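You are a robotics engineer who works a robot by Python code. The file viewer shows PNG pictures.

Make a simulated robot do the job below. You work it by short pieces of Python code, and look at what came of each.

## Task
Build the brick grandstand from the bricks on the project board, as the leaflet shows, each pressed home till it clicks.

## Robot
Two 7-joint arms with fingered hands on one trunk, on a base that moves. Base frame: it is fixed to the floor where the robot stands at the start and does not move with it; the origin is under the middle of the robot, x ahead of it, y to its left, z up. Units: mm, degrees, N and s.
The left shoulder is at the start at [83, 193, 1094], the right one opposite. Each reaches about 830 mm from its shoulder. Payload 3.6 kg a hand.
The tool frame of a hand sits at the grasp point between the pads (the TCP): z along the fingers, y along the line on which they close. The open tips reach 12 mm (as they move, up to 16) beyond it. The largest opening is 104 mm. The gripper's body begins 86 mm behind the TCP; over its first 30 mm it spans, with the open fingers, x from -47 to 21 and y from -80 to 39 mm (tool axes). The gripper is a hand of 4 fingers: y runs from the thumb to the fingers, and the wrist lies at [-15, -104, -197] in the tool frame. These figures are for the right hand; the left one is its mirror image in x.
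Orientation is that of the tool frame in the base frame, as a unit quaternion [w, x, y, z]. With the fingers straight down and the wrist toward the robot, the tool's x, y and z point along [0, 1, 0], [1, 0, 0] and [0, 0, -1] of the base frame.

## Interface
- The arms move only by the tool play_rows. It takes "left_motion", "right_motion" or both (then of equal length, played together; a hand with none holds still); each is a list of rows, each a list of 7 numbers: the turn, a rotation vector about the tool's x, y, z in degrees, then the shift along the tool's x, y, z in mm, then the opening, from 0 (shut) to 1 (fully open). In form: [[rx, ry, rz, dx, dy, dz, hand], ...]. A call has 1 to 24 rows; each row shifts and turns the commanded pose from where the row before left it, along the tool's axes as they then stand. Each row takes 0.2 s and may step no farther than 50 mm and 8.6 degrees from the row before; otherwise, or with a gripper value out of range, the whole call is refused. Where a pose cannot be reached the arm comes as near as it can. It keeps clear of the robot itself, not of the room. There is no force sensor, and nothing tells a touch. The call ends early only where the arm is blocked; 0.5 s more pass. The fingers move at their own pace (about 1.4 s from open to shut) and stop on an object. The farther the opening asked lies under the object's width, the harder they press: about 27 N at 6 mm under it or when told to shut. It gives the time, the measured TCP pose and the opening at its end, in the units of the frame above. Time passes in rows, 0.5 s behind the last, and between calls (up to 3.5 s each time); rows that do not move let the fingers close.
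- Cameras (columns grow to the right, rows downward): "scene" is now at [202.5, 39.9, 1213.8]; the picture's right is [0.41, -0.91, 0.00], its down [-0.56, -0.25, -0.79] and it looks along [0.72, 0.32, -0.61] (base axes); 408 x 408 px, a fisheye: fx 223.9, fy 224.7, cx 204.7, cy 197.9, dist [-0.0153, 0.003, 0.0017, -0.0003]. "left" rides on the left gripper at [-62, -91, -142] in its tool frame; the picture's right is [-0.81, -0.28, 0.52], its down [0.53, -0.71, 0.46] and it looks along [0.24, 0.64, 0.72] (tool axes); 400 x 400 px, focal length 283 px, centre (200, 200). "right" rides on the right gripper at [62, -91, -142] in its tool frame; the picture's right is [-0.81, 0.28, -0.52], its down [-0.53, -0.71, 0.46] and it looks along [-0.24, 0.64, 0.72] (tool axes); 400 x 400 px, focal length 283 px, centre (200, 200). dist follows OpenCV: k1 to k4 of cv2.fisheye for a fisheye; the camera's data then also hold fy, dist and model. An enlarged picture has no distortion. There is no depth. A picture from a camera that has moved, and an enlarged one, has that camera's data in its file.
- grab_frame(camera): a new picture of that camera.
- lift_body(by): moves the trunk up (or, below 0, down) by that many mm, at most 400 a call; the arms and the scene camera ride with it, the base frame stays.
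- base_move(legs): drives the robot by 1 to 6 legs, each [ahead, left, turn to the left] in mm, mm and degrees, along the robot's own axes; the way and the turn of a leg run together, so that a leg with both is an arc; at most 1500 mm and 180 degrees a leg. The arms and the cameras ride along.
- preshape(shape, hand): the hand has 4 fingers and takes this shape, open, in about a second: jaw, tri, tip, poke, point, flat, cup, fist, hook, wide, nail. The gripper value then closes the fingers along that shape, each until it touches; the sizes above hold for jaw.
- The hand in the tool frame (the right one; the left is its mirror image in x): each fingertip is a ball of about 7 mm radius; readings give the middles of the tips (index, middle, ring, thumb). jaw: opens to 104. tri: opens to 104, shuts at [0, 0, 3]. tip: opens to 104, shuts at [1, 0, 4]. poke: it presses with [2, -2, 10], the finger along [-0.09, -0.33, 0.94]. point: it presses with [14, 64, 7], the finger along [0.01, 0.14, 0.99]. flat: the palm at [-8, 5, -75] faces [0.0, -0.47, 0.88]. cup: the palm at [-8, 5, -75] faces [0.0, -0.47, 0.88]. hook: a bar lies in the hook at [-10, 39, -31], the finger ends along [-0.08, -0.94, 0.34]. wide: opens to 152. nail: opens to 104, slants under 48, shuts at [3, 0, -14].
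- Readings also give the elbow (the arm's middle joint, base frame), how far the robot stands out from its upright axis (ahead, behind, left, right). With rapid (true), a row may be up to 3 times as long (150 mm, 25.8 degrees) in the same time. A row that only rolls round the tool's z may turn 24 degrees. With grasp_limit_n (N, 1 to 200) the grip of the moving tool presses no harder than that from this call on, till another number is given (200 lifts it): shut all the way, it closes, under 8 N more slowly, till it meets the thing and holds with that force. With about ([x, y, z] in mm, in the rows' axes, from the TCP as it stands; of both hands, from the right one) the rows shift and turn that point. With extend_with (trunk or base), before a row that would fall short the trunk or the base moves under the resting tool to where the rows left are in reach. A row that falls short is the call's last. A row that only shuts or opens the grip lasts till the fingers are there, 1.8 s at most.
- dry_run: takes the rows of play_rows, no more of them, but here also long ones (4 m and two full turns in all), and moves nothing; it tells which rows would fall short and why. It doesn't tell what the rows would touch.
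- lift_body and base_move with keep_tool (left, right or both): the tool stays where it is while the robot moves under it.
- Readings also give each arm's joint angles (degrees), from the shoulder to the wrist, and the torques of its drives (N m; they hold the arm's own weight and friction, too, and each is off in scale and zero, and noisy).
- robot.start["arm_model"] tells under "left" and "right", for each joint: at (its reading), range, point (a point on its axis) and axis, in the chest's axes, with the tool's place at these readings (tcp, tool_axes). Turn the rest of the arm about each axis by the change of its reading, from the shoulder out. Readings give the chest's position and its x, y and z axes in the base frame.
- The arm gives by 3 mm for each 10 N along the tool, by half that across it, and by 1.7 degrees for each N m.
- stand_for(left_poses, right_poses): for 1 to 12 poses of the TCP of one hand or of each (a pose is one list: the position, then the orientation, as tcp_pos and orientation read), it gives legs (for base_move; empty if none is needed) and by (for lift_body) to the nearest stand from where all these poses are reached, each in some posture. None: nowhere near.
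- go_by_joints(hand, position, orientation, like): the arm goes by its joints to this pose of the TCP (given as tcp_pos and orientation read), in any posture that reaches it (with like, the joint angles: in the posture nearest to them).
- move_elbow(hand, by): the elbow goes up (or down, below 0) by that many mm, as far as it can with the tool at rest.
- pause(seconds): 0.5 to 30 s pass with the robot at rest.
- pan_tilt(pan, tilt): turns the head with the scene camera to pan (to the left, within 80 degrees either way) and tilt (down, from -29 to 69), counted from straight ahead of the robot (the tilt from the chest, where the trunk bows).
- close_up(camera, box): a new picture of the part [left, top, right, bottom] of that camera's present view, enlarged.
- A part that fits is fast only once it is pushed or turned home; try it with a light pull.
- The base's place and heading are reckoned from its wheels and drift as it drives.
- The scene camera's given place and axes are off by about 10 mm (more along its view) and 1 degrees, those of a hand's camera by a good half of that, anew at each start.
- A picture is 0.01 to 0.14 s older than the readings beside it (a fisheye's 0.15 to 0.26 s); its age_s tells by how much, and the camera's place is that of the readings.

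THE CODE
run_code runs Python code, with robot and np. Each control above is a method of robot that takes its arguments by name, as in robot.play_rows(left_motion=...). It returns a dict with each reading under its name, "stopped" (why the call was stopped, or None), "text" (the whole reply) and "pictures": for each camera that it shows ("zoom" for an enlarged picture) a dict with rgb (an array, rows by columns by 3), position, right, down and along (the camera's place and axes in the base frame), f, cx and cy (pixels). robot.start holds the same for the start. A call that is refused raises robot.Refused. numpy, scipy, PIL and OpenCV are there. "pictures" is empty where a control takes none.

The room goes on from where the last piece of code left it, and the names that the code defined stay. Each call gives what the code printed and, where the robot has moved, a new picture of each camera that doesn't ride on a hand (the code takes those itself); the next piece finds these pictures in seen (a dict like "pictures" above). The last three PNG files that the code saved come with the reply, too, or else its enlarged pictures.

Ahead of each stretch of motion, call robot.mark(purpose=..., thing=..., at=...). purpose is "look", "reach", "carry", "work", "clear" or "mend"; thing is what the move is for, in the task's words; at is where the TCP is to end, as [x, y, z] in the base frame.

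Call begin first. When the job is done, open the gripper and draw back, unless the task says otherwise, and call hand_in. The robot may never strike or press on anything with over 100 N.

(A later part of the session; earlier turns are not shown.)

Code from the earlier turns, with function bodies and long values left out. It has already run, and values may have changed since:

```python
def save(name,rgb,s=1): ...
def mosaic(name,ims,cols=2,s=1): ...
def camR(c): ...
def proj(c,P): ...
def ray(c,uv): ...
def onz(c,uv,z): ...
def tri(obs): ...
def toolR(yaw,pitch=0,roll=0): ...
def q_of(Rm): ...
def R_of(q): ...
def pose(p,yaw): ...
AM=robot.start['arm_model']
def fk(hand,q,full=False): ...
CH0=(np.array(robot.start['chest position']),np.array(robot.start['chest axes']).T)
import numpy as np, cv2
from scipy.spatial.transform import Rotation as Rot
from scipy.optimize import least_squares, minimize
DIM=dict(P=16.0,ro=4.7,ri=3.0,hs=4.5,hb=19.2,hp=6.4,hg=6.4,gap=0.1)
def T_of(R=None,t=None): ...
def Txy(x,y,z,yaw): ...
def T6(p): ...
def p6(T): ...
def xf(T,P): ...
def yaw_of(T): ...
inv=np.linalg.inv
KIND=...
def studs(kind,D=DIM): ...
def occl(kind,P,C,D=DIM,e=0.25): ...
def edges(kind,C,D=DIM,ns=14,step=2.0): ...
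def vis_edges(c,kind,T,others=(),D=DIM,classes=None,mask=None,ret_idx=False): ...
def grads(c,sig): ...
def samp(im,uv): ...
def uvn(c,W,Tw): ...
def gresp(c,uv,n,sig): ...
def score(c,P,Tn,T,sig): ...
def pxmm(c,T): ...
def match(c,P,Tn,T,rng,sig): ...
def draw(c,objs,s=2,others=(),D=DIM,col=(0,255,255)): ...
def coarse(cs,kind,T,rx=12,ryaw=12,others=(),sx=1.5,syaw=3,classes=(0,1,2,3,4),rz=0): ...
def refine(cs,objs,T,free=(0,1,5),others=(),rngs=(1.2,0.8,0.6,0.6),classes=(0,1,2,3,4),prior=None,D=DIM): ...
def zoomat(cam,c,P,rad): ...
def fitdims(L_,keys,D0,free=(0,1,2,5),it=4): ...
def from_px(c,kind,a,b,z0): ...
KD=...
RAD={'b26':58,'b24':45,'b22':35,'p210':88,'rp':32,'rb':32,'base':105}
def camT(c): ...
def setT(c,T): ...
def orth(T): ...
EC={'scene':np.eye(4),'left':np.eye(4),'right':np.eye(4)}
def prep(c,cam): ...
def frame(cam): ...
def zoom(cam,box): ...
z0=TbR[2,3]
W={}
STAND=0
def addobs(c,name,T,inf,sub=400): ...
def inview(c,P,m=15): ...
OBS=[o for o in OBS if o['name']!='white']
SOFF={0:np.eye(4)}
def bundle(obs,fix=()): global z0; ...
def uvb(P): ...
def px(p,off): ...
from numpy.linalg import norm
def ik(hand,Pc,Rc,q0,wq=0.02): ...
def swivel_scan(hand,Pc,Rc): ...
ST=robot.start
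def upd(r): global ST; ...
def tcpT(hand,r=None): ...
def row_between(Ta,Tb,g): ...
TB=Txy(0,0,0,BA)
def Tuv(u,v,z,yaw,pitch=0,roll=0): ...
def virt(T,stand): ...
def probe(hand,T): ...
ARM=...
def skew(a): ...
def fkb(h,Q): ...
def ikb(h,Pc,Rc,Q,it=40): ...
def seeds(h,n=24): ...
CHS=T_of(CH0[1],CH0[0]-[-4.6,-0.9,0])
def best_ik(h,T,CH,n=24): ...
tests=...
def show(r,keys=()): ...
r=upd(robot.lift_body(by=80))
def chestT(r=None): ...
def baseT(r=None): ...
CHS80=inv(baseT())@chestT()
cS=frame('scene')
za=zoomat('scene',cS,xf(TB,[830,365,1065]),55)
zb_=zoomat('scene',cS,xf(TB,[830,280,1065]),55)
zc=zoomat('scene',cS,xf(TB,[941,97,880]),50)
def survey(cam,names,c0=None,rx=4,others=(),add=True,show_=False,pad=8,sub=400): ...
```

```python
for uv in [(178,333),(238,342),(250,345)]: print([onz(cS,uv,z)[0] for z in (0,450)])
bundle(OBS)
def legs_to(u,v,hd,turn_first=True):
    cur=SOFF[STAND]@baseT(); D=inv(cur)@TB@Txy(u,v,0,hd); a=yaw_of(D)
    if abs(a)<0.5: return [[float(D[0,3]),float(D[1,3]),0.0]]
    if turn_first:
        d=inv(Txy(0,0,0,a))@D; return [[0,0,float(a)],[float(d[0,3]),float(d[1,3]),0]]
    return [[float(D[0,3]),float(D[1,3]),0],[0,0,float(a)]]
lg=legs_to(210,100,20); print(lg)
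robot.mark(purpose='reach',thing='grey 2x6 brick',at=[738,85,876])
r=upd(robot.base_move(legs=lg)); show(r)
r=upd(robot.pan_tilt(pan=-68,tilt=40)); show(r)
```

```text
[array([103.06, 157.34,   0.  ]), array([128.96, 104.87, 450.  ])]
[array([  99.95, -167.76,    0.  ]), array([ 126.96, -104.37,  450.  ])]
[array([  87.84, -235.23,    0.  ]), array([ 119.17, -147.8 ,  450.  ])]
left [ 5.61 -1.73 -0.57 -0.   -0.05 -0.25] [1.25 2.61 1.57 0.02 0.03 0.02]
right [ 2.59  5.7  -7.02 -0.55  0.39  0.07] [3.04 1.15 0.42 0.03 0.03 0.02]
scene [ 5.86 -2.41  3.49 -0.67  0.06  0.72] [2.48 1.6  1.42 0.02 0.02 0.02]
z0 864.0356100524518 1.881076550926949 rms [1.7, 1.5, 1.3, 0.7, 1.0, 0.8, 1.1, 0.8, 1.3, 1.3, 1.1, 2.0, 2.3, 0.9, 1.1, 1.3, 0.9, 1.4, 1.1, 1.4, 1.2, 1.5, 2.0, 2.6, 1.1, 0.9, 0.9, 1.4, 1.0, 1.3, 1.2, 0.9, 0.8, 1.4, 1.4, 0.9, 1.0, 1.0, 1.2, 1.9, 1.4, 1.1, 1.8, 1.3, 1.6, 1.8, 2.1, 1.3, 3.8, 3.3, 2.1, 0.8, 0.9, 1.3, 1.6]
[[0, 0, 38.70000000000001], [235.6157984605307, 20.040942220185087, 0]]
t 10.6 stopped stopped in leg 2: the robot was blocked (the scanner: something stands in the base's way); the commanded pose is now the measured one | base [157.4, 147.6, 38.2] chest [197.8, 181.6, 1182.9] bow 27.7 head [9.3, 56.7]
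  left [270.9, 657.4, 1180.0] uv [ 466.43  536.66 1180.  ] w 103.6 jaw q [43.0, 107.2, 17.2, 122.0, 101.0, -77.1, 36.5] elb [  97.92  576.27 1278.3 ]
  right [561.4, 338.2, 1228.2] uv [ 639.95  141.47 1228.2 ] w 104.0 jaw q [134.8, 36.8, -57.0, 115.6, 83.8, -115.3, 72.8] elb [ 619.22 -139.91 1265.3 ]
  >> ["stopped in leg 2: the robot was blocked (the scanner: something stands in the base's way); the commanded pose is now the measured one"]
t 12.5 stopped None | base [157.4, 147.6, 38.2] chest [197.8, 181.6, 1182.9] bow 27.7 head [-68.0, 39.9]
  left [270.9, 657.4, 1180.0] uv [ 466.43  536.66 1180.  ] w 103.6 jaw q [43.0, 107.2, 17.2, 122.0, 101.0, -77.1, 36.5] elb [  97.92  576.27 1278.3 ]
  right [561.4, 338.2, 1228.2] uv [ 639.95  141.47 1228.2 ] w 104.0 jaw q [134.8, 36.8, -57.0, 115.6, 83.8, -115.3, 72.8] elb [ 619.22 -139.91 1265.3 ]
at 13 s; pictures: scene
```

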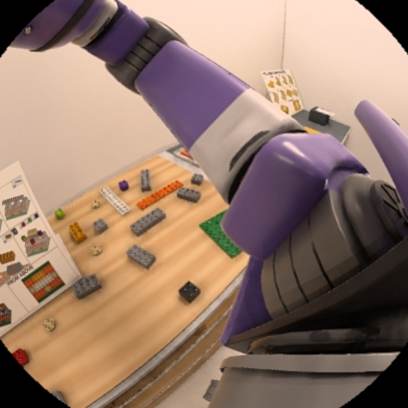

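```python
src2=r'''
HALF={'b26':30,'b24':24,'b22':16,'p210':45,'rp':15,'rb':15,'base':60}
PO=[]
def pose_obs(cam,raw,f,cx,cy,name,stand,P,q,n,w,Tc,kind):
    def r(x):
        X=xf(Tc@T6(x),P); uv=X[:,:2]/X[:,2:]*f+[cx,cy]; return np.r_[((uv-q)*n).sum(1)*w,x/np.array([30,30,30,6,6,6])]
    s=least_squares(r,np.zeros(6),loss='soft_l1'); Tm=Tc@T6(s.x); cov=inv(s.jac.T@s.jac)*9
    d=Tm[:3,:3].T@Tm[:3,3]; h=HALF[kind]
    cov[:3,:3]+=np.eye(3)*0.12**2+np.outer(d,d)*(0.12/h)**2; cov[3:,3:]+=np.eye(3)*np.degrees(0.12/h)**2
    PO.append(dict(cam=cam,raw=raw,view=(cam,)+tuple(np.round(raw[:3,3],2)),name=name,stand=stand,Tm=Tm,Li=inv(np.linalg.cholesky(cov))))
def addobs(c,name,T,inf,sub=0):
    M=[m for m in inf['M'] if m[0] is c]
    P,q,n,w=[np.concatenate([m[i] for m in M]) for i in (1,2,3,4)]; k=M[0][5]
    pose_obs(c['cam'],c['raw'],c['f'],c['cx'],c['cy'],name,STAND,P,q,n,w/np.hypot(.15*k,.4),inv(camT(c))@T,KD[name])
def small(T): return np.r_[T[:3,3],np.degrees([T[2,1]-T[1,2],T[0,2]-T[2,0],T[1,0]-T[0,1]])/2]
def fastT(p):
    a=np.radians(p[3:6]); th=np.sqrt(a@a)+1e-12; K=skew(a/th); T=np.eye(4); T[:3,:3]+=np.sin(th)*K+(1-np.cos(th))*K@K; T[:3,3]=p[:3]; return T
def fTxy(x,y,z,a):
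    c,s=np.cos(np.radians(a)),np.sin(np.radians(a)); return np.array([[c,-s,0,x],[s,c,0,y],[0,0,1,z],[0,0,0,1.]])
W0={}   # where pieces lay on the board when seen
VN={}
def bundle(obs=None,verbose=True):
    global z0,TB
    from scipy.sparse import lil_matrix
    obs=obs or PO
    for o in obs: W0.setdefault(o['name'],W[o['name']])
    names=sorted({o['name'] for o in obs}); cams=['left','right','scene']; sts=sorted({o['stand'] for o in obs}-{STAND}); views=list(dict.fromkeys(o['view'] for o in obs))
    iz=18; ip={n:19+3*i for i,n in enumerate(names)}; k=19+3*len(names); ist={s:k+3*i for i,s in enumerate(sts)}; k+=3*len(sts); iv={v:k+6*i for i,v in enumerate(views)}; N=k+6*len(views)
    x=np.concatenate([p6(EC[c]) for c in cams]+[[z0]]+[[W0[n][0,3],W0[n][1,3],yaw_of(W0[n])] for n in names]+[[SOFF[s][0,3],SOFF[s][1,3],yaw_of(SOFF[s])] for s in sts]+[VN.get(v,np.zeros(6)) for v in views])
    def cols(o): return list(range(6*cams.index(o['cam']),6*cams.index(o['cam'])+6))+[iz]+list(range(ip[o['name']],ip[o['name']]+3))+(list(range(ist[o['stand']],ist[o['stand']]+3)) if o['stand'] in ist else [])+list(range(iv[o['view']],iv[o['view']]+6))
    def ro(o,x):
        j=6*cams.index(o['cam']); p=x[ip[o['name']]:][:3]; So=np.eye(4)
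        if o['stand'] in ist: s=x[ist[o['stand']]:][:3]; So=fTxy(s[0],s[1],0,s[2])
        C=So@o['raw']@fastT(x[iv[o['view']]:][:6])@fastT(x[j:j+6])
        return o['Li']@small(inv(C@o['Tm'])@fTxy(p[0],p[1],x[iz],p[2]))
    pw=np.zeros(N); pw[:12]=1/np.tile([4,4,5,.4,.4,.4],2); pw[12:18]=1/np.array([6,6,10,.7,.7,.7])
    for v in views: pw[iv[v]:iv[v]+6]=1/np.array([.45,.45,.45,.1,.1,.1])
    pm=np.zeros(N)
    if ZPRIOR: pw[iz]=1/ZPRIOR[1]; pm[iz]=ZPRIOR[0]
    for it in range(7):
        H=np.diag(pw**2+1e-8); g=pw**2*(x-pm); chi=[]
        for o in obs:
            cl=cols(o); r=ro(o,x); J=np.zeros((6,len(cl)))
            for a,cidx in enumerate(cl):
                x[cidx]+=1e-3; J[:,a]=(ro(o,x)-r)/1e-3; x[cidx]-=1e-3
            c2=r@r; chi.append(c2); w=1 if it<2 else 1/(1+c2/25)
            H[np.ix_(cl,cl)]+=w*J.T@J; g[cl]+=w*J.T@r
        x=x-np.linalg.solve(H,g)
    sd=np.sqrt(np.diag(inv(H))); z0=x[iz]
    for j,cm in enumerate(cams):
        EC[cm]=T6(x[6*j:6*j+6])
        if verbose: print(cm,x[6*j:6*j+6],'sd',sd[6*j:6*j+6])
    B0=W0['red24']
    for n in names:
        W0[n]=fTxy(x[ip[n]],x[ip[n]+1],z0,x[ip[n]+2])
    Dw=W0['red24']@inv(B0); Dw[2,3]=0; TB=Dw@TB
    for n in W:
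        if n in MOVED: continue
        if n in names: W[n]=W0[n]
        else: W[n]=Dw@W[n]; W[n][2,3]=z0
    for s in sts: SOFF[s]=fTxy(x[ist[s]],x[ist[s]+1],0,x[ist[s]+2])
    for v in views: VN[v]=x[iv[v]:iv[v]+6]
    chi=np.array(chi)
    if verbose: print('z0 %.2f sd %.2f'%(z0,sd[iz]),'chi2 med %.1f'%np.median(chi),'bad',[(o['cam'],o['name'],int(c)) for o,c in zip(obs,chi) if c>40],'view noise',np.std([VN[v] for v in views],0))
def new_stand(D):
    "D takes the old given frame to the new one"
    global STAND,TB
    for s in SOFF: SOFF[s]=D@SOFF[s]
    for d in (W,W0):
        for n in d: d[n]=D@d[n]
    TB=D@TB; STAND=max(SOFF)+1; SOFF[STAND]=np.eye(4)
def uvb(P): return xf(inv(TB),np.atleast_2d(P))
def planar(A,B):
    A=np.array(A)[:,:2];B=np.array(B)[:,:2]; a=A-A.mean(0); b=B-B.mean(0)
    th=np.degrees(np.arctan2((a[:,0]*b[:,1]-a[:,1]*b[:,0]).sum(),(a*b).sum())); D=Txy(0,0,0,th); D[:2,3]=B.mean(0)-D[:2,:2]@A.mean(0); return D,xf(D,np.c_[A,np.zeros(len(A))])[:,:2]-B
'''
open('/workdir/cal.py','w').write(src2); exec(src2)
MOVED=set(); ZPRIOR=None
for o in OBS: pose_obs(o['cam'],o['raw'],o['f'],o['cx'],o['cy'],o['name'],0,o['P'],o['q'],o['n'],o['w'],inv(o['raw']@EC[o['cam']])@W[o['name']],KD[o['name']])
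bundle()
nm=['g26A','g24B','black22','g24A','g26B','g24C','g22B','yellow']
out,ims=survey('scene',nm,rx=14,add=False,pad=16)
D,e=planar([W[k][:3,3] for k in out],[out[k][:3,3] for k in out]); print(p6(D),e.round(1).tolist())
mosaic('a.png',ims,4,0.8)
```

```text
left [ 1.74  0.11  0.62 -0.25 -0.34 -0.14] sd [2.14 2.53 2.46 0.14 0.14 0.17]
right [-1.22  5.81 -2.97 -0.19  0.11  0.1 ] sd [2.67 2.21 2.17 0.14 0.13 0.17]
scene [ 3.1  -2.65  5.61 -0.69 -0.29  0.66] sd [2.44 2.23 2.35 0.07 0.15 0.18]
z0 860.45 sd 2.41 chi2 med 0.9 bad [] view noise [0.1  0.17 0.41 0.03 0.02 0.05]
scene g26A [-3.19  4.32  0.06] score 0.63 rms 0.57 0.57 dz 0.49
scene g24B [-3.43  4.18 -0.06] score 0.58 rms 0.59 0.58 dz -0.32
scene black22 [-3.78  3.98  0.26] score 0.51 rms 0.95 0.83 dz -1.89
scene g24A [-3.91  3.94  0.03] score 0.55 rms 0.64 0.62 dz 0.92
scene g26B [-2.21  4.52  0.12] score 0.5 rms 0.96 0.96 dz -0.02
scene g24C [-2.9   4.24  0.02] score 0.59 rms 0.74 0.74 dz 0.14
scene g22B [-3.18  4.48  0.17] score 0.54 rms 0.59 0.57 dz -1.67
scene yellow [-3.11  4.63  0.06] score 0.61 rms 0.7 0.71 dz -0.51
[-2.96  2.91  0.    0.    0.    0.11] [[0.1, -0.0], [0.2, -0.1], [0.7, -0.1], [0.4, 0.1], [-0.8, 0.1], [0.0, 0.1], [-0.2, -0.1], [-0.4, -0.2]]
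at 13 s; pictures: a.png
```

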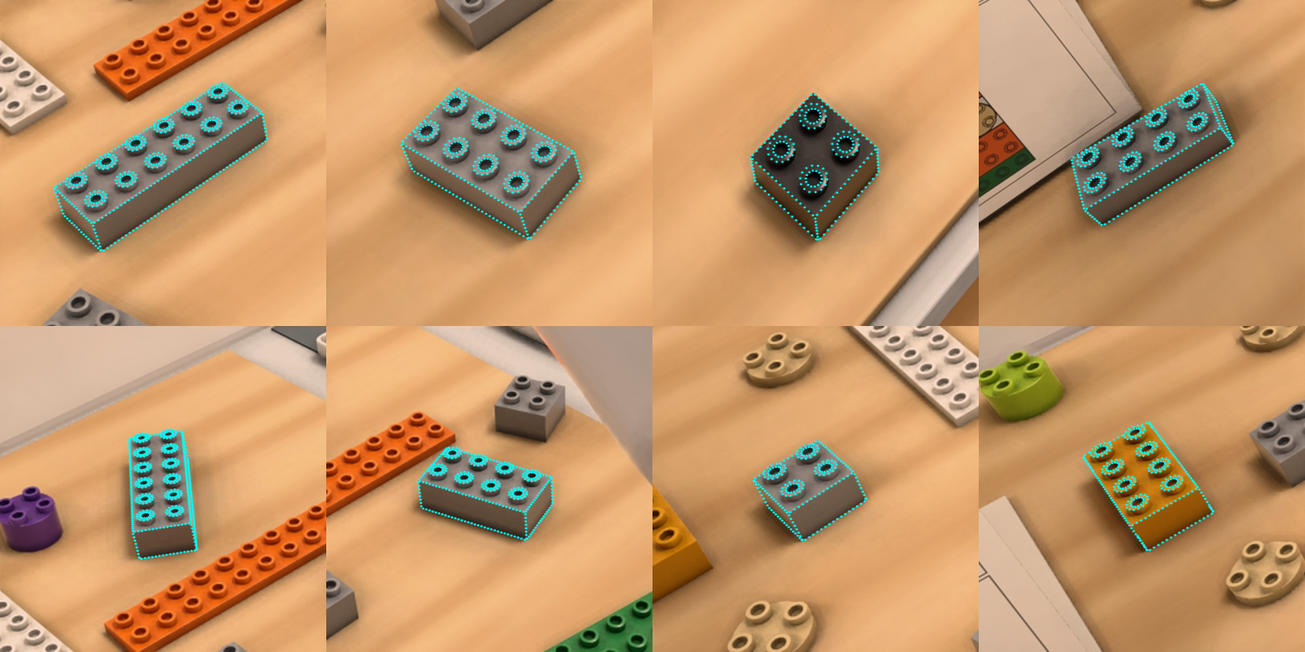

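```python
new_stand(D)
_=survey('scene',['g26A','g24B','black22','g24A','g26B','g24C','g22B','yellow','white','orangeB','tanA','tanB','purple','lime'])
cR=frame('right'); cL=frame('left')
_=survey('left',['g24A','tanA','g24B'],cL)
bundle()
src3=r'''
from scipy.spatial.transform import Slerp
from scipy.interpolate import CubicSpline, PchipInterpolator
OPEN=104.0
CMD={h:tcpT(h) for h in('left','right')}; GR={'left':1.0,'right':1.0}
def Tuv(u,v,z,yaw,pitch=0,roll=0): return TB@T_of(toolR(yaw,pitch,roll),[u,v,z])
def up(T,dz,dx=0,dy=0):
    T=T.copy(); T[:3,3]+=TB[:3,:3]@[dx,dy,dz]; return T
def ang(Ra,Rb): return np.degrees(Rot.from_matrix(Ra.T@Rb).magnitude())
def path(T0,way,g0,gs=None,vmax=44,wmax=7.8,rmax=14,ease=(True,True),rad=60):
    "smooth poses through the corner points (corners rounded); gs: opening at each point"
    Ts=[T0]+list(way); gs=[g0]+list(gs if gs is not None else [g0]*len(way)); n=len(Ts)
    Pw=np.array([T[:3,3] for T in Ts]); seg=np.array([max(norm(Pw[i+1]-Pw[i]),1e-3) for i in range(n-1)])
    cost=np.array([max(seg[i]/vmax,ang(Ts[i][:3,:3],Ts[i+1][:3,:3])/wmax,1e-3) for i in range(n-1)]); S=np.r_[0,np.cumsum(cost)]
    s=np.linspace(0,S[-1],600); P=np.c_[[np.interp(s,S,Pw[:,j]) for j in range(3)]].T
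    for i in range(1,n-1):
        a=min(0.5,rad/seg[i-1]) if i>1 else min(0.6,rad/seg[i-1]); b=min(0.5,rad/seg[i]) if i<n-2 else min(0.6,rad/seg[i])
        if n>3: a=min(a,0.6 if i==1 else .5); b=min(b,0.6 if i==n-2 else .5)
        s0,s1=S[i]-a*cost[i-1],S[i]+b*cost[i]; m=(s>s0)&(s<s1)
        t=np.interp(s[m],[s0,S[i],s1],[0,.5,1])[:,None]; A=Pw[i]+(Pw[i-1]-Pw[i])*a; B=Pw[i]+(Pw[i+1]-Pw[i])*b
        P[m]=(1-t)**2*A+2*t*(1-t)*Pw[i]+t*t*B
    sl=Slerp(S,Rot.from_matrix([T[:3,:3] for T in Ts])); Rs=sl(np.clip(s,0,S[-1]))
    dl=np.maximum(norm(np.diff(P,axis=0),axis=1)/vmax,np.degrees((Rs[:-1].inv()*Rs[1:]).magnitude())/wmax); L=np.r_[0,np.cumsum(dl+1e-9)]
    e0=[0.35,0.7] if ease[0] else []; e1=[0.7,0.4,0.18] if ease[1] else []
    if L[-1]<1.5: e0,e1=e0[1:],e1[1:2]
    w=np.array(e0+[1]*int(max(0,np.ceil(L[-1]-sum(e0)-sum(e1))))+e1,float)
    if not len(w): w=np.ones(1)
    si=np.interp(np.cumsum(w)/w.sum()*L[-1],L,s); si[-1]=S[-1]
    return [T_of(sl(min(x,S[-1])).as_matrix(),[np.interp(x,s,P[:,j]) for j in range(3)]) for x in si],[float(np.interp(x,S,gs)) for x in si]
def rows_of(T0,Ts,gs):
    out=[]
    for T,g in zip(Ts,gs): out.append(row_between(T0,T,float(np.clip(g,0,1)))); T0=T
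    return out
def play(hand,Ts,gs,dry=False,quiet=False,**kw):
    rows=rows_of(CMD[hand],Ts,gs)
    if dry:
        if len(rows)>24:
            idx=np.linspace(0,len(Ts)-1,24).round().astype(int); rows=rows_of(CMD[hand],[Ts[i] for i in idx],[gs[i] for i in idx])
        r=robot.dry_run(**{hand+'_motion':rows}); print(len(Ts),'rows:',r['text'].split('\n')[0]); return r['text'].startswith('every')
    for i in range(0,len(rows),24):
        r=upd(robot.play_rows(**{hand+'_motion':rows[i:i+24]},**kw)); j=min(len(rows),i+24)-1
        CMD[hand]=Ts[j]; GR[hand]=gs[j]
        tail=r['text'].split('head pan')[1].split('\n')[1:]
        if r['stopped'] or tail: print('!!',r['stopped'],tail)
        if r['stopped'] or any('short' in t for t in tail): CMD[hand]=tcpT(hand); break
    if not quiet: rep(hand)
    return r
def rep(hand):
    M=tcpT(hand); print(hand,'t',ST['time'],'uv',uvb(M[:3,3])[0],'meas-cmd(tool)',p6(inv(CMD[hand])@M),'w',ST[hand+'_grip_width'],'q',ST[hand+'_joint angles'],'elb',uvb(ST[hand+'_elbow'])[0].round(),'chest z',ST['chest position'][2])
def go(hand,way,gs=None,dry=False,check=True,kw={},**pk):
    Ts,g=path(CMD[hand],way,GR[hand],gs,**pk)
    if dry or check:
        ok=play(hand,Ts,g,dry=True)
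        if dry: return ok
        if not ok: raise RuntimeError('out of reach')
    return play(hand,Ts,g,**kw)
def mark(p,thing,T): robot.mark(purpose=p,thing=thing,at=[round(float(x),1) for x in T[:3,3]])
def grasp_on(Tp,hand_yaw,h=13.0,off=0,tipz=3.5,pitch=0,roll=0,dy=0):
    "tool pose that pinches the piece; hand_yaw (board frame) picks the nearest of the four square turns; off: shift of the TCP along the tool's x"
    a=yaw_of(inv(TB)@Tp); k=round((hand_yaw-a)/90); R0=TB[:3,:3]@toolR(a+90*k); Rm=TB[:3,:3]@toolR(a+90*k,pitch,roll)
    return T_of(Rm,Tp[:3,3]+[0,0,h]+R0[:,0]*off+R0[:,1]*dy-Rm[:,2]*tipz)
'''
open('/workdir/mot.py','w').write(src3); exec(src3)
G=grasp_on(W['g26A'],0,off=4); print(uvb(G[:3,3]))
go('right',[up(G,130,-15,10),up(G,60)],[0.6,0.52],dry=True)
mosaic('a.png',[cL['rgb'],cR['rgb']],2,1.5)
```

```text
scene g26A [-0.03  0.02 -0.02] score 0.65 rms 0.55 0.55 dz 0.56
scene g24B [-0.37 -0.   -0.18] score 0.62 rms 0.57 0.58 dz 0.22
scene black22 [-0.61  0.13  0.12] score 0.53 rms 0.98 0.86 dz -2.19
scene g24A [-0.37 -0.09 -0.07] score 0.63 rms 0.62 0.62 dz 0.99
scene g26B [ 0.78 -0.09  0.03] score 0.59 rms 0.94 0.94 dz -0.08
scene g24C [-0.02 -0.17 -0.16] score 0.61 rms 0.68 0.69 dz 0.15
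scene g22B [ 0.2   0.07 -0.05] score 0.59 rms 0.6 0.57 dz -1.4
scene yellow [ 0.35  0.18 -0.06] score 0.64 rms 0.69 0.69 dz -0.13
scene white [-2.27 -4.35 -0.52] score 0.08 rms 1.05 1.19 dz 1.15
scene orangeB [ 0.44 -0.08  0.02] score 0.62 rms 0.83 0.75 dz 1.31
scene tanA [-0.46 -0.23  0.07] score 0.57 rms 0.59 0.59 dz 1.02
scene tanB [ 0.04  0.08 -0.07] score 0.65 rms 0.65 0.63 dz 2.04
scene purple [ 0.92 -0.08  0.08] score 0.6 rms 1.13 1.08 dz -5.25
scene lime [0.96 0.3  0.15] score 0.58 rms 0.81 0.85 dz -2.09
left [ 1.55 -0.44  2.02 -0.26 -0.38 -0.21] sd [2.09 2.45 2.2  0.13 0.13 0.16]
right [-1.23  4.51 -1.7  -0.15  0.1   0.05] sd [2.67 1.97 2.   0.13 0.13 0.16]
scene [ 3.12 -4.01  6.82 -0.73 -0.3   0.58] sd [2.43 1.96 2.2  0.06 0.15 0.16]
z0 860.13 sd 2.40 chi2 med 1.1 bad [] view noise [0.09 0.17 0.39 0.05 0.03 0.05]
[[ 720.24 -161.16  876.63]]
13 rows: every row is in reach
at 13 s; pictures: scene, a.png
```

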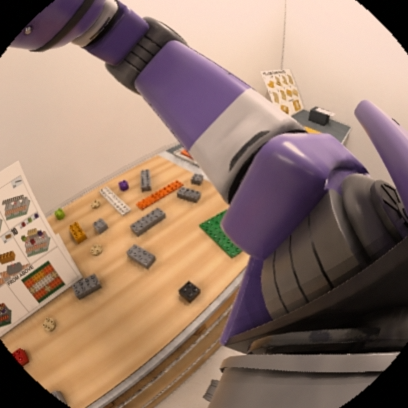

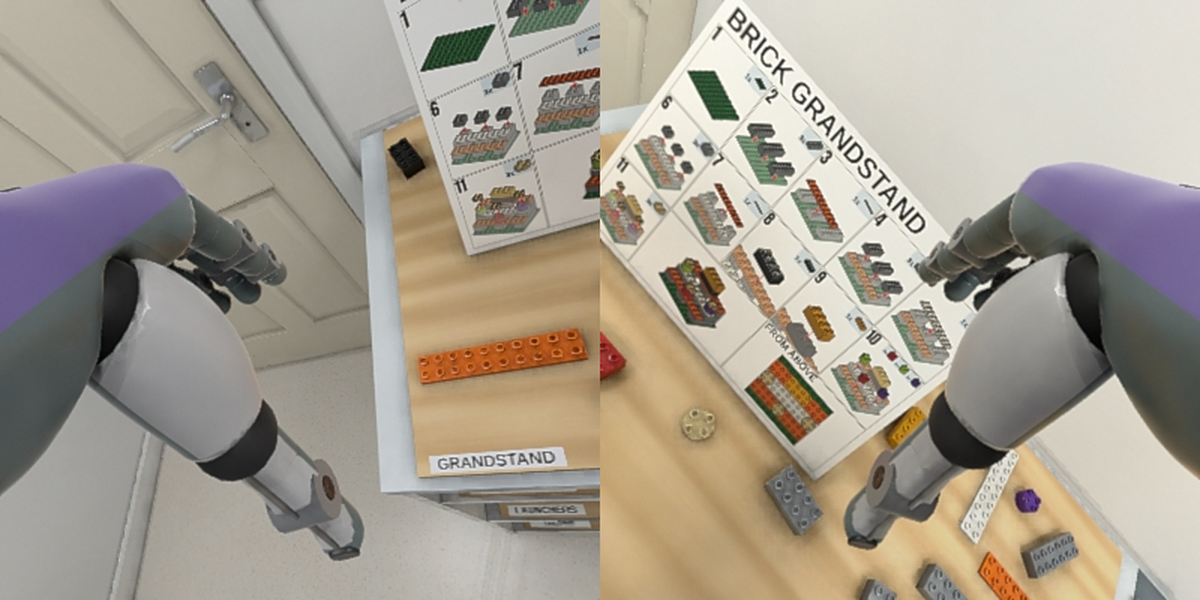

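```python
UV0={'red24':(633.85,333.58),'g22A':(509.04,283.42),'g24A':(677.9,73.58),'black22':(509.19,-85.59),'g26B':(882.43,-263.23),'g24C':(721.37,-303.35),'yellow':(847.21,13.84),'base':(544.89,-303.67)}
def fixTB():
    global TB
    TB,e=planar(list(UV0.values()),[W0[k][:3,3] for k in UV0]); return np.abs(e).max()
print(fixTB())
def find(cam,c0,name,P,rx=14,yaws=None,pad=12,add=True,others=()):
    kind=KD[name]; c=zoomat(cam,c0,np.array([P[0],P[1],z0+8]),RAD[kind]+pad); sym=45 if KIND[kind][0]==2 else 90
    if yaws is None: yaws=np.arange(-sym,sym,15)
    best=max([coarse([c],kind,Txy(P[0],P[1],z0,a),rx=rx,ryaw=7.5 if len(yaws)>1 else 2,sx=1.5,syaw=2.5 if len(yaws)>1 else 1,others=others) for a in yaws],key=lambda t:t[1])
    T,inf=refine([c],kind,best[0],others=others); W[name]=T; W0[name]=T
    print(name,uvb(T[:3,3])[0],round(yaw_of(inv(TB)@T),1),'score',round(best[1],2),inf['rms'])
    if add:
        T2,inf=refine([c],kind,T,free=(0,1,2,5),others=others); addobs(c,name,T2,inf)
    return draw(c,[(kind,T)],1,others=others)
cL=frame('left'); cR=frame('right'); cS=frame('scene'); KD['black']='b24'
ims=[find('left',cL,'black',onz(cL,(407/1.5,158/1.5),z0+12)[0]),find('left',cL,'orangeA',W['orangeA'][:3,3],yaws=[yaw_of(W['orangeA'])]),find('scene',cS,'white',W['white'][:3,3],yaws=[yaw_of(W['white'])])]
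ims.append(zoom('left',[225,50,325,150])['rgb'])
bundle(); print(fixTB())
mosaic('a.png',ims,2,1.5)
```

```text
0.30657387701228345
black [923.53 539.84 860.13] 16.8 score 0.61 0.87
orangeA [588.81 485.54 860.13] -91.2 score 0.55 0.64
white [ 888.87 -138.61  860.13] -1.4 score 0.55 0.95
left [ 1.55 -0.45  2.01 -0.24 -0.4  -0.22] sd [2.08 2.44 2.2  0.13 0.13 0.16]
right [-1.23  4.5  -1.66 -0.14  0.1   0.05] sd [2.67 1.97 1.99 0.13 0.13 0.16]
scene [ 3.13 -4.02  6.85 -0.73 -0.3   0.58] sd [2.43 1.96 2.2  0.06 0.15 0.16]
z0 860.10 sd 2.39 chi2 med 1.1 bad [] view noise [0.09 0.16 0.37 0.05 0.02 0.05]
0.31300563573751106
at 13 s; pictures: a.png
```

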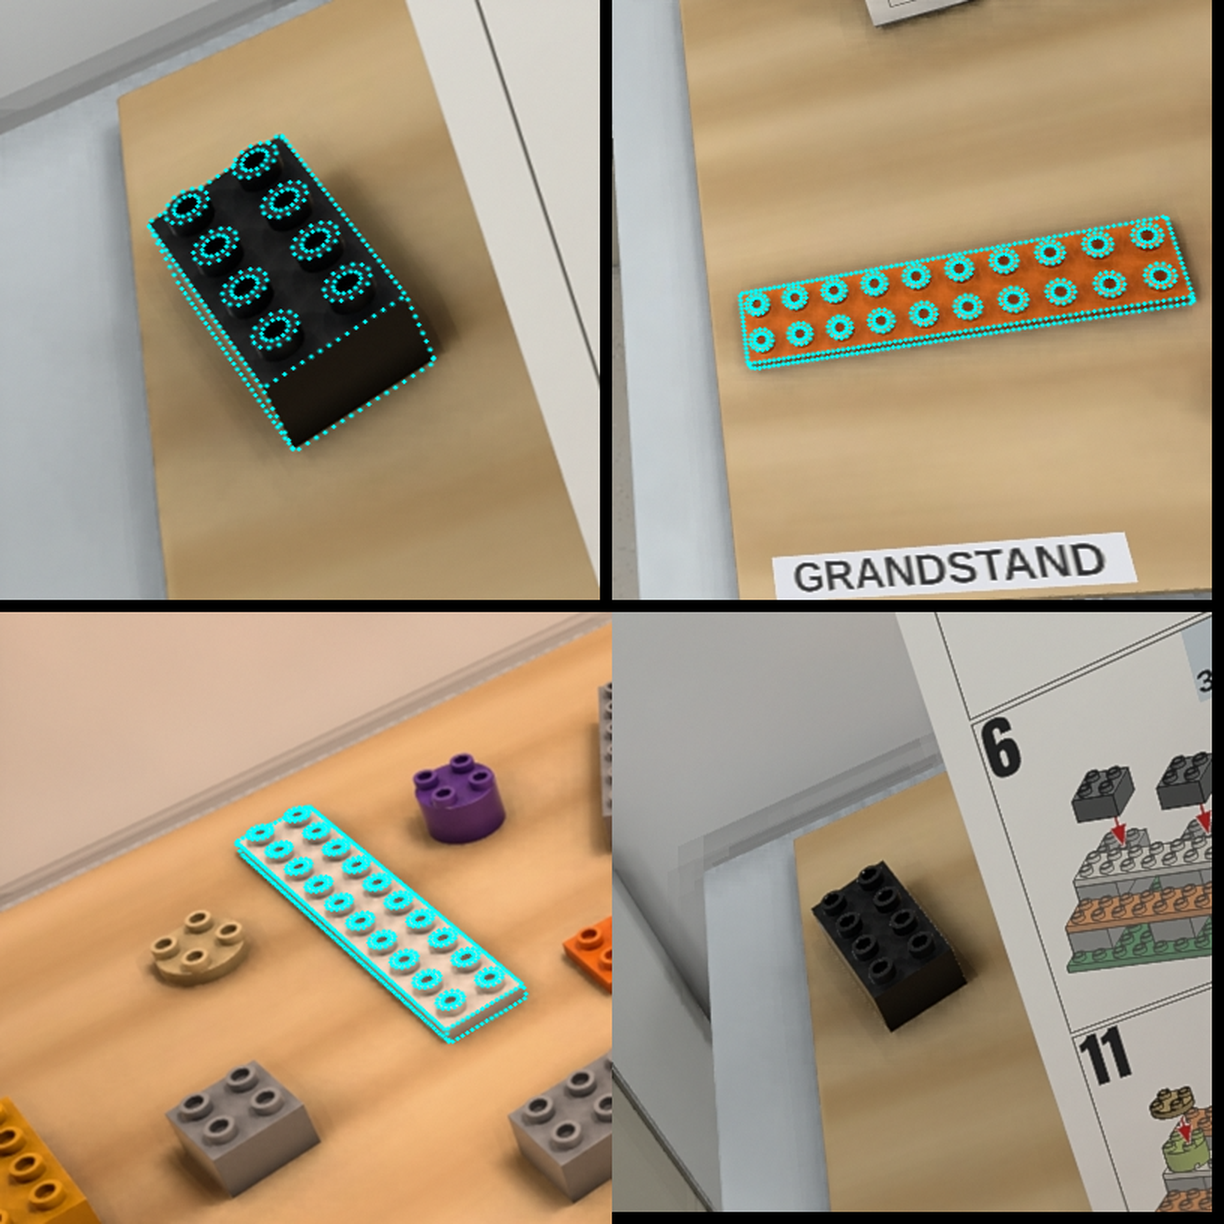

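```python
G=grasp_on(W['g26A'],0,off=4); mark('reach','grey 2x6 brick',G)
r=go('right',[up(G,130,-15,10),up(G,50)],[0.6,0.52])
cR=frame('right'); 
out,ims=survey('right',['g26A','orangeB','white','g22B','g24C','g26B','purple','tanC'],cR,rx=6)
print(ST['right_fingertips'])
mosaic('a.png',[cv2.resize(cR['rgb'],(800,800))]+[cv2.resize(ims[0],(800,800))],2)
```

```text
13 rows: every row is in reach
right t 15.6 uv [ 727.57 -152.41  927.1 ] meas-cmd(tool) [-1.9   0.21 -0.5   0.21 -0.3   0.23] w 49.1 q [106.1, 97.1, -88.8, 128.9, 50.9, -61.8, 65.1] elb [ 425. -366. 1172.] chest z 1180.7
right g26A [ 5.36 -1.68 -0.03] score 0.44 rms 0.63 0.63 dz -0.23
right orangeB [ 5.41 -1.61  0.03] score 0.16 rms 0.94 0.94 dz -0.18
right white [ 5.37 -1.99 -0.12] score 0.57 rms 0.93 0.92 dz -0.43
right g22B [ 5.3  -2.02 -0.02] score 0.6 rms 0.67 0.61 dz -1.07
right g24C [ 5.19 -1.67 -0.1 ] score 0.63 rms 0.65 0.63 dz -0.52
right g26B [ 6.54 -2.06  0.49] score 0.06 rms 1.16 1.14 dz 0.39
right purple [ 4.63 -2.16 -0.26] score 0.32 rms 0.93 0.79 dz -2.84
right tanC [ 5.17 -2.27 -0.15] score 0.61 rms 0.66 0.63 dz -1.13
[[5.8, 30.5, 3.6], [-11.4, 33.2, 4.1], [-27.1, 35.4, -0.2], [0.2, -31.2, 2.9]]
at 16 s; pictures: scene, a.png
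```

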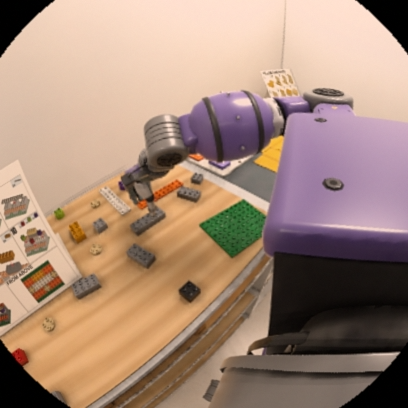

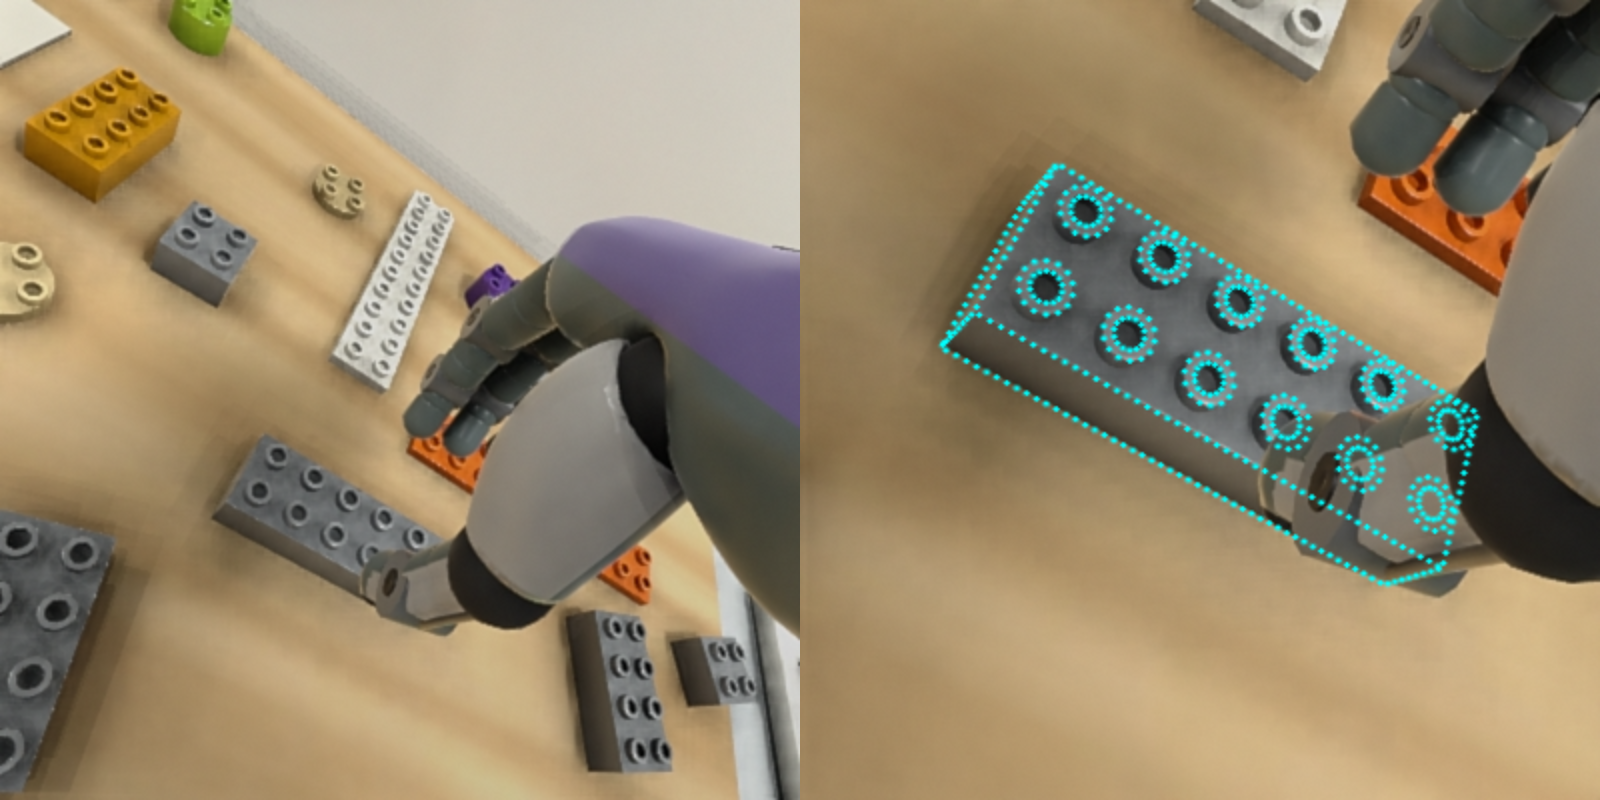

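```python
_=survey('scene',['base','g24B','black22','g24C','g22B'])
bundle(); fixTB()
def tipsW(hand): return xf(tcpT(hand),ST[hand+'_fingertips'])
def drawtips(c,hand,s=2,r=7,im=None):
    if im is None: im=cv2.resize(np.ascontiguousarray(c['rgb']),None,fx=s,fy=s,interpolation=cv2.INTER_CUBIC)
    for P in tipsW(hand):
        d=P-c['position']; d/=norm(d); a=np.cross(d,[.3,.5,.8]); a/=norm(a); b=np.cross(d,a); th=np.linspace(0,2*np.pi,28)
        for u in proj(c,P+r*(np.outer(np.cos(th),a)+np.outer(np.sin(th),b)))*s: cv2.circle(im,(int(u[0]),int(u[1])),1,(255,0,0),-1)
    return im
cR=frame('right'); cS=frame('scene'); Pt=tcpT('right')[:3,3]
z1=zoomat('right',cR,Pt,45); z2=zoomat('scene',cS,Pt+[0,0,10],50)
mosaic('a.png',[drawtips(z1,'right'),drawtips(z2,'right')])
```

```text
scene base [ 1.1   0.05 -0.01] score 0.48 rms 1.07 0.79 dz 2.61
scene g24B [ 0.91  0.61 -0.03] score 0.6 rms 0.55 0.53 dz 1.25
scene black22 [0.77 0.53 0.12] score 0.6 rms 0.95 0.91 dz -1.76
scene g24C [ 1.34  0.43 -0.06] score 0.59 rms 0.75 0.74 dz 0.41
scene g22B [ 1.27  0.76 -0.04] score 0.56 rms 0.61 0.6 dz -1.74
left [-0.54  2.97  4.79 -0.19 -0.38 -0.15] sd [1.76 1.41 1.56 0.13 0.12 0.16]
right [-6.29  3.69 -1.53 -0.16  0.13  0.13] sd [1.14 1.66 1.71 0.12 0.12 0.15]
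scene [-1.53 -2.76  9.43 -0.71 -0.21  0.67] sd [0.97 1.59 1.7  0.06 0.14 0.15]
z0 857.69 sd 2.12 chi2 med 1.1 bad [] view noise [0.11 0.16 0.36 0.05 0.03 0.04]
at 16 s; pictures: a.png
```

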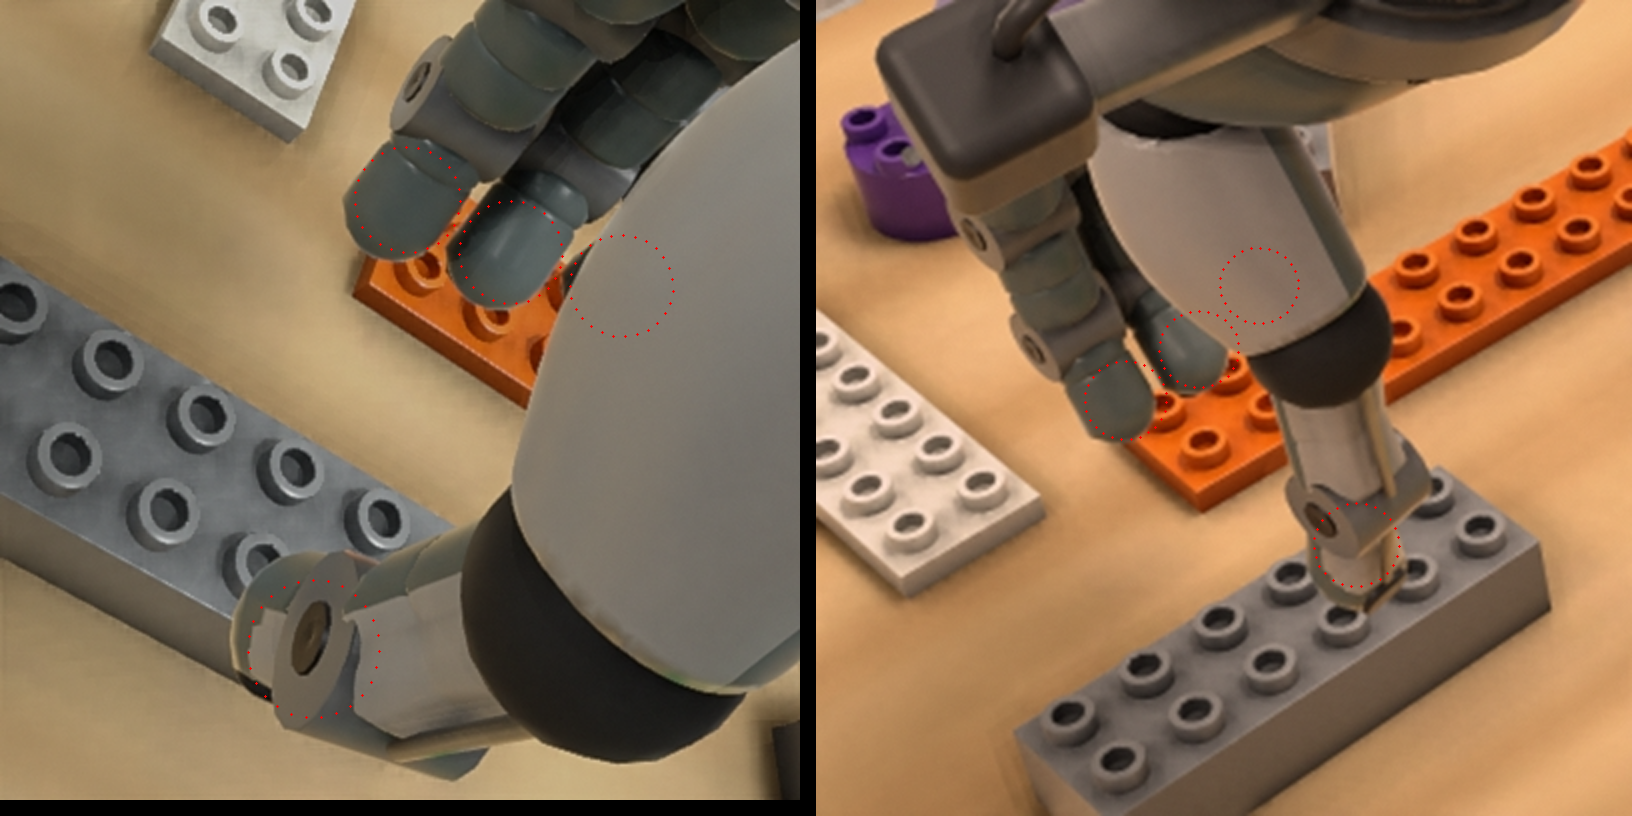

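```python
def sync(hand): CMD[hand]=tcpT(hand)
def grip(hand,g,**kw):
    r=upd(robot.play_rows(**{hand+'_motion':[[0,0,0,0,0,0,float(g)]]},**kw)); GR[hand]=g
    print('grip',ST[hand+'_grip_width'],ST[hand+'_fingertips'],r['stopped']); return r
sync('right')
G=grasp_on(W['g26A'],0,h=13.5,off=4,roll=4); mark('reach','grey 2x6 brick',G)
go('right',[up(G,25),G],[0.5,0.48])
grip('right',0.2); rep('right')
cR=frame('right'); z1=zoomat('right',cR,W['g26A'][:3,3]+[0,0,12],58)
T,s_=coarse([z1],'b26',W['g26A'],rx=4,ryaw=4,sx=1,syaw=1); T,inf=refine([z1],'b26',T,free=range(6)); print(p6(inv(W['g26A'])@T),s_,inf['rms'],inf['sd'])
z2=zoomat('scene',frame('scene'),W['g26A'][:3,3]+[0,0,12],60)
mosaic('a.png',[drawtips(z1,'right',im=draw(z1,[('b26',T)])),drawtips(z2,'right',im=draw(z2,[('b26',T)]))])
```

```text
3 rows: every row is in reach
right t 16.7 uv [ 727.23 -149.57  875.2 ] meas-cmd(tool) [ 1.15 -0.23 -0.43 -0.28  0.22 -0.18] w 49.5 q [100.4, 95.4, -94.5, 124.7, 42.6, -49.7, 72.7] elb [ 430. -366. 1170.] chest z 1180.7
grip 25.5 [[5.4, 18.8, 3.1], [-11.7, 19.5, 2.8], [-27.0, 20.5, 1.2], [0.6, -17.0, 2.3]] None
right t 17.8 uv [ 727.96 -149.92  875.1 ] meas-cmd(tool) [ 0.82  0.51 -0.36 -0.26  0.06 -0.18] w 25.5 q [100.4, 95.5, -94.4, 124.7, 42.6, -49.7, 72.6] elb [ 430. -366. 1170.] chest z 1180.7
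[-0.2   1.29  1.19  0.46 -0.15 -1.07] 0.3639773249848117 0.61 [0.17 0.27 0.31 0.42 0.31 0.21]
at 18 s; pictures: scene, a.png
```

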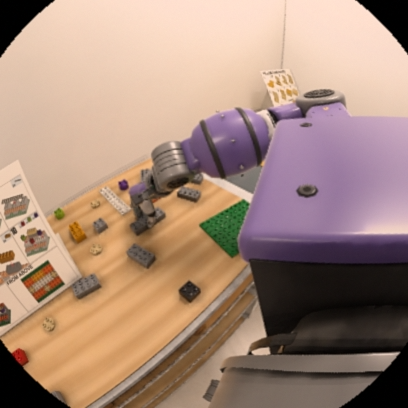

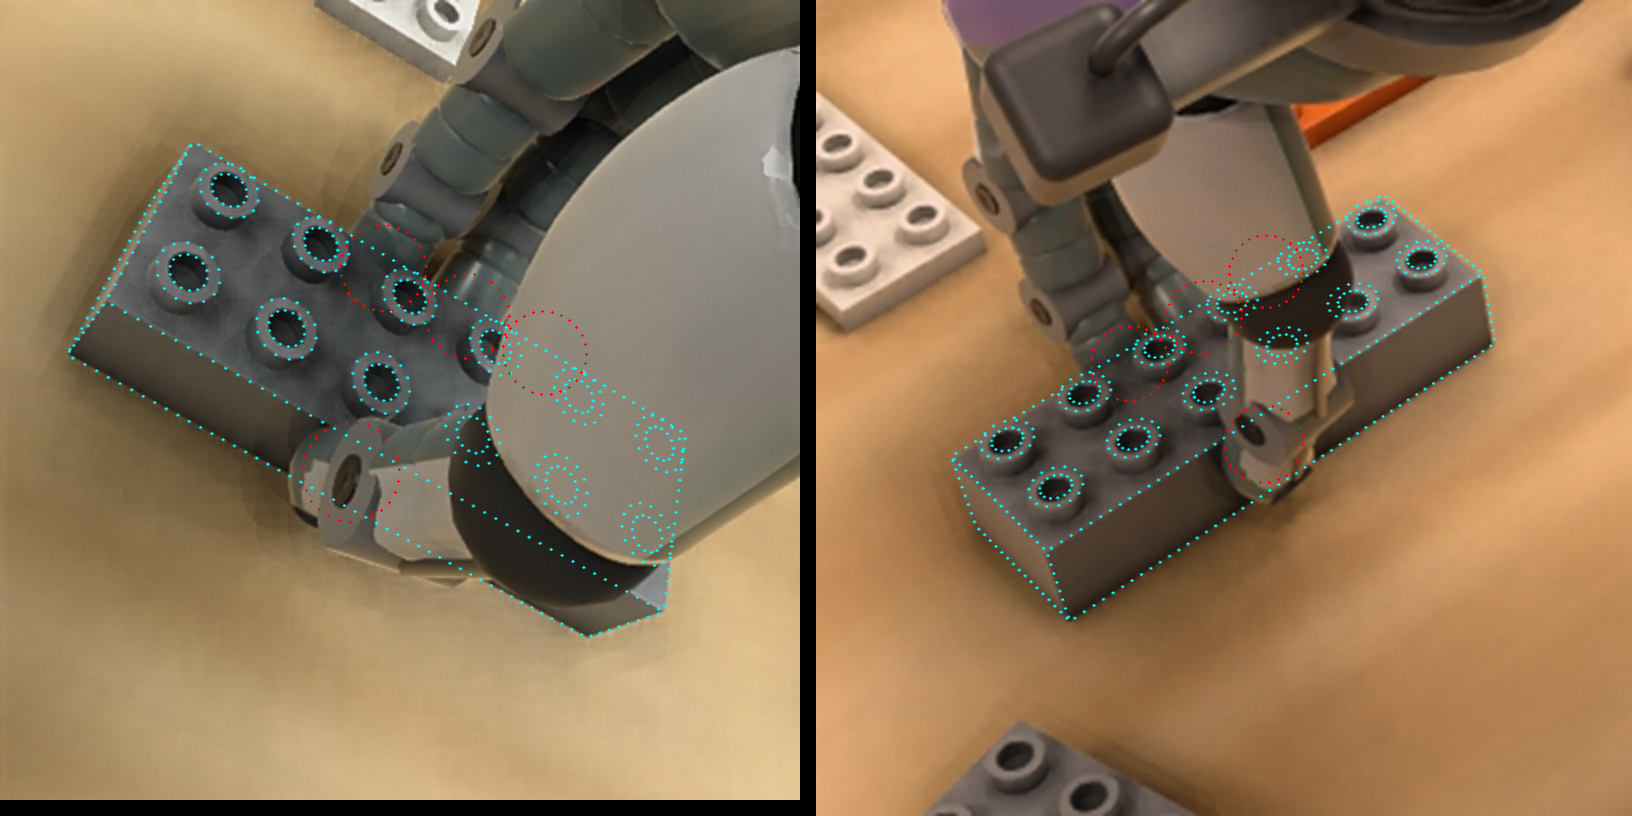

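```python
HELD={}
HELD['right']=('g26A',inv(tcpT('right'))@T); MOVED.add('g26A')
def seat(name):
    hg,hb,hp=DIM['hg'],DIM['hb'],DIM['hp']; x,y,nb,npl,yw=PLAN[name]; return Txy(x,y,hg+nb*hb+npl*hp,yw)
PLAN={'g26A':(0,64,0,0,0),'g26B':(0,0,0,0,0),'g26C':(0,-64,0,0,0),'orangeB':(-32,0,1,0,90)}
BUILT=[]
def tool_for(hand,Tgoal,want_yaw):
    name,H=HELD[hand]; n=4 if KIND[KD[name]][0]==2 else 2
    c=[Tgoal@Txy(0,0,0,360/n*i)@inv(H) for i in range(n)]; R0=TB[:3,:3]@toolR(want_yaw)
    return min(c,key=lambda T:ang(T[:3,:3],R0))
P=tool_for('right',W['base']@seat('g26A'),78); mark('carry','grey 2x6 brick',P)
G=CMD['right']; M=T_of(Slerp([0,1],Rot.from_matrix([G[:3,:3],P[:3,:3]]))(0.5).as_matrix(),(G[:3,3]+P[:3,3])/2)
go('right',[up(G,60),up(P,70),up(P,13)])
cR=frame('right'); cS=frame('scene')
z2=zoomat('scene',cS,W['base'][:3,3]+[0,0,12],110)
objs=[('base',W['base']),('b26',tcpT('right')@HELD['right'][1])]
mosaic('a.png',[draw(cR,objs,3),draw(z2,objs,2)])
```

```text
16 rows: every row is in reach
right t 21.5 uv [ 553.31 -240.86  891.1 ] meas-cmd(tool) [-0.03  0.15  0.83 -0.01 -0.18 -0.43] w 21.8 q [117.0, 121.2, -106.0, 113.7, 122.1, -67.3, -78.8] elb [ 286. -381. 1167.] chest z 1181.9
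at 21 s; pictures: scene
```

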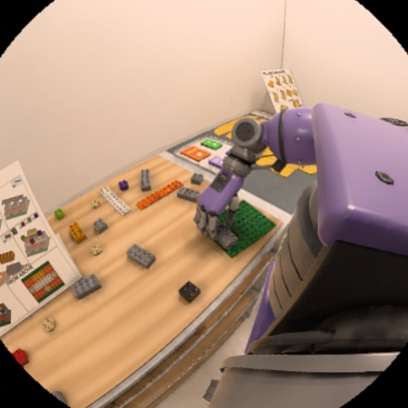

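```python
print(ST['right_fingertips'])
z2=zoomat('scene',cS,tcpT('right')[:3,3],65)
mosaic('b.png',[draw(cR,objs,2),drawtips(z2,'right',im=draw(z2,objs[1:],2))])
```

```text
[[6.1, 17.8, 3.4], [-11.0, 17.7, 3.8], [-27.8, 17.2, 1.4], [1.7, -18.5, 3.4]]
at 21 s; pictures: b.png
```

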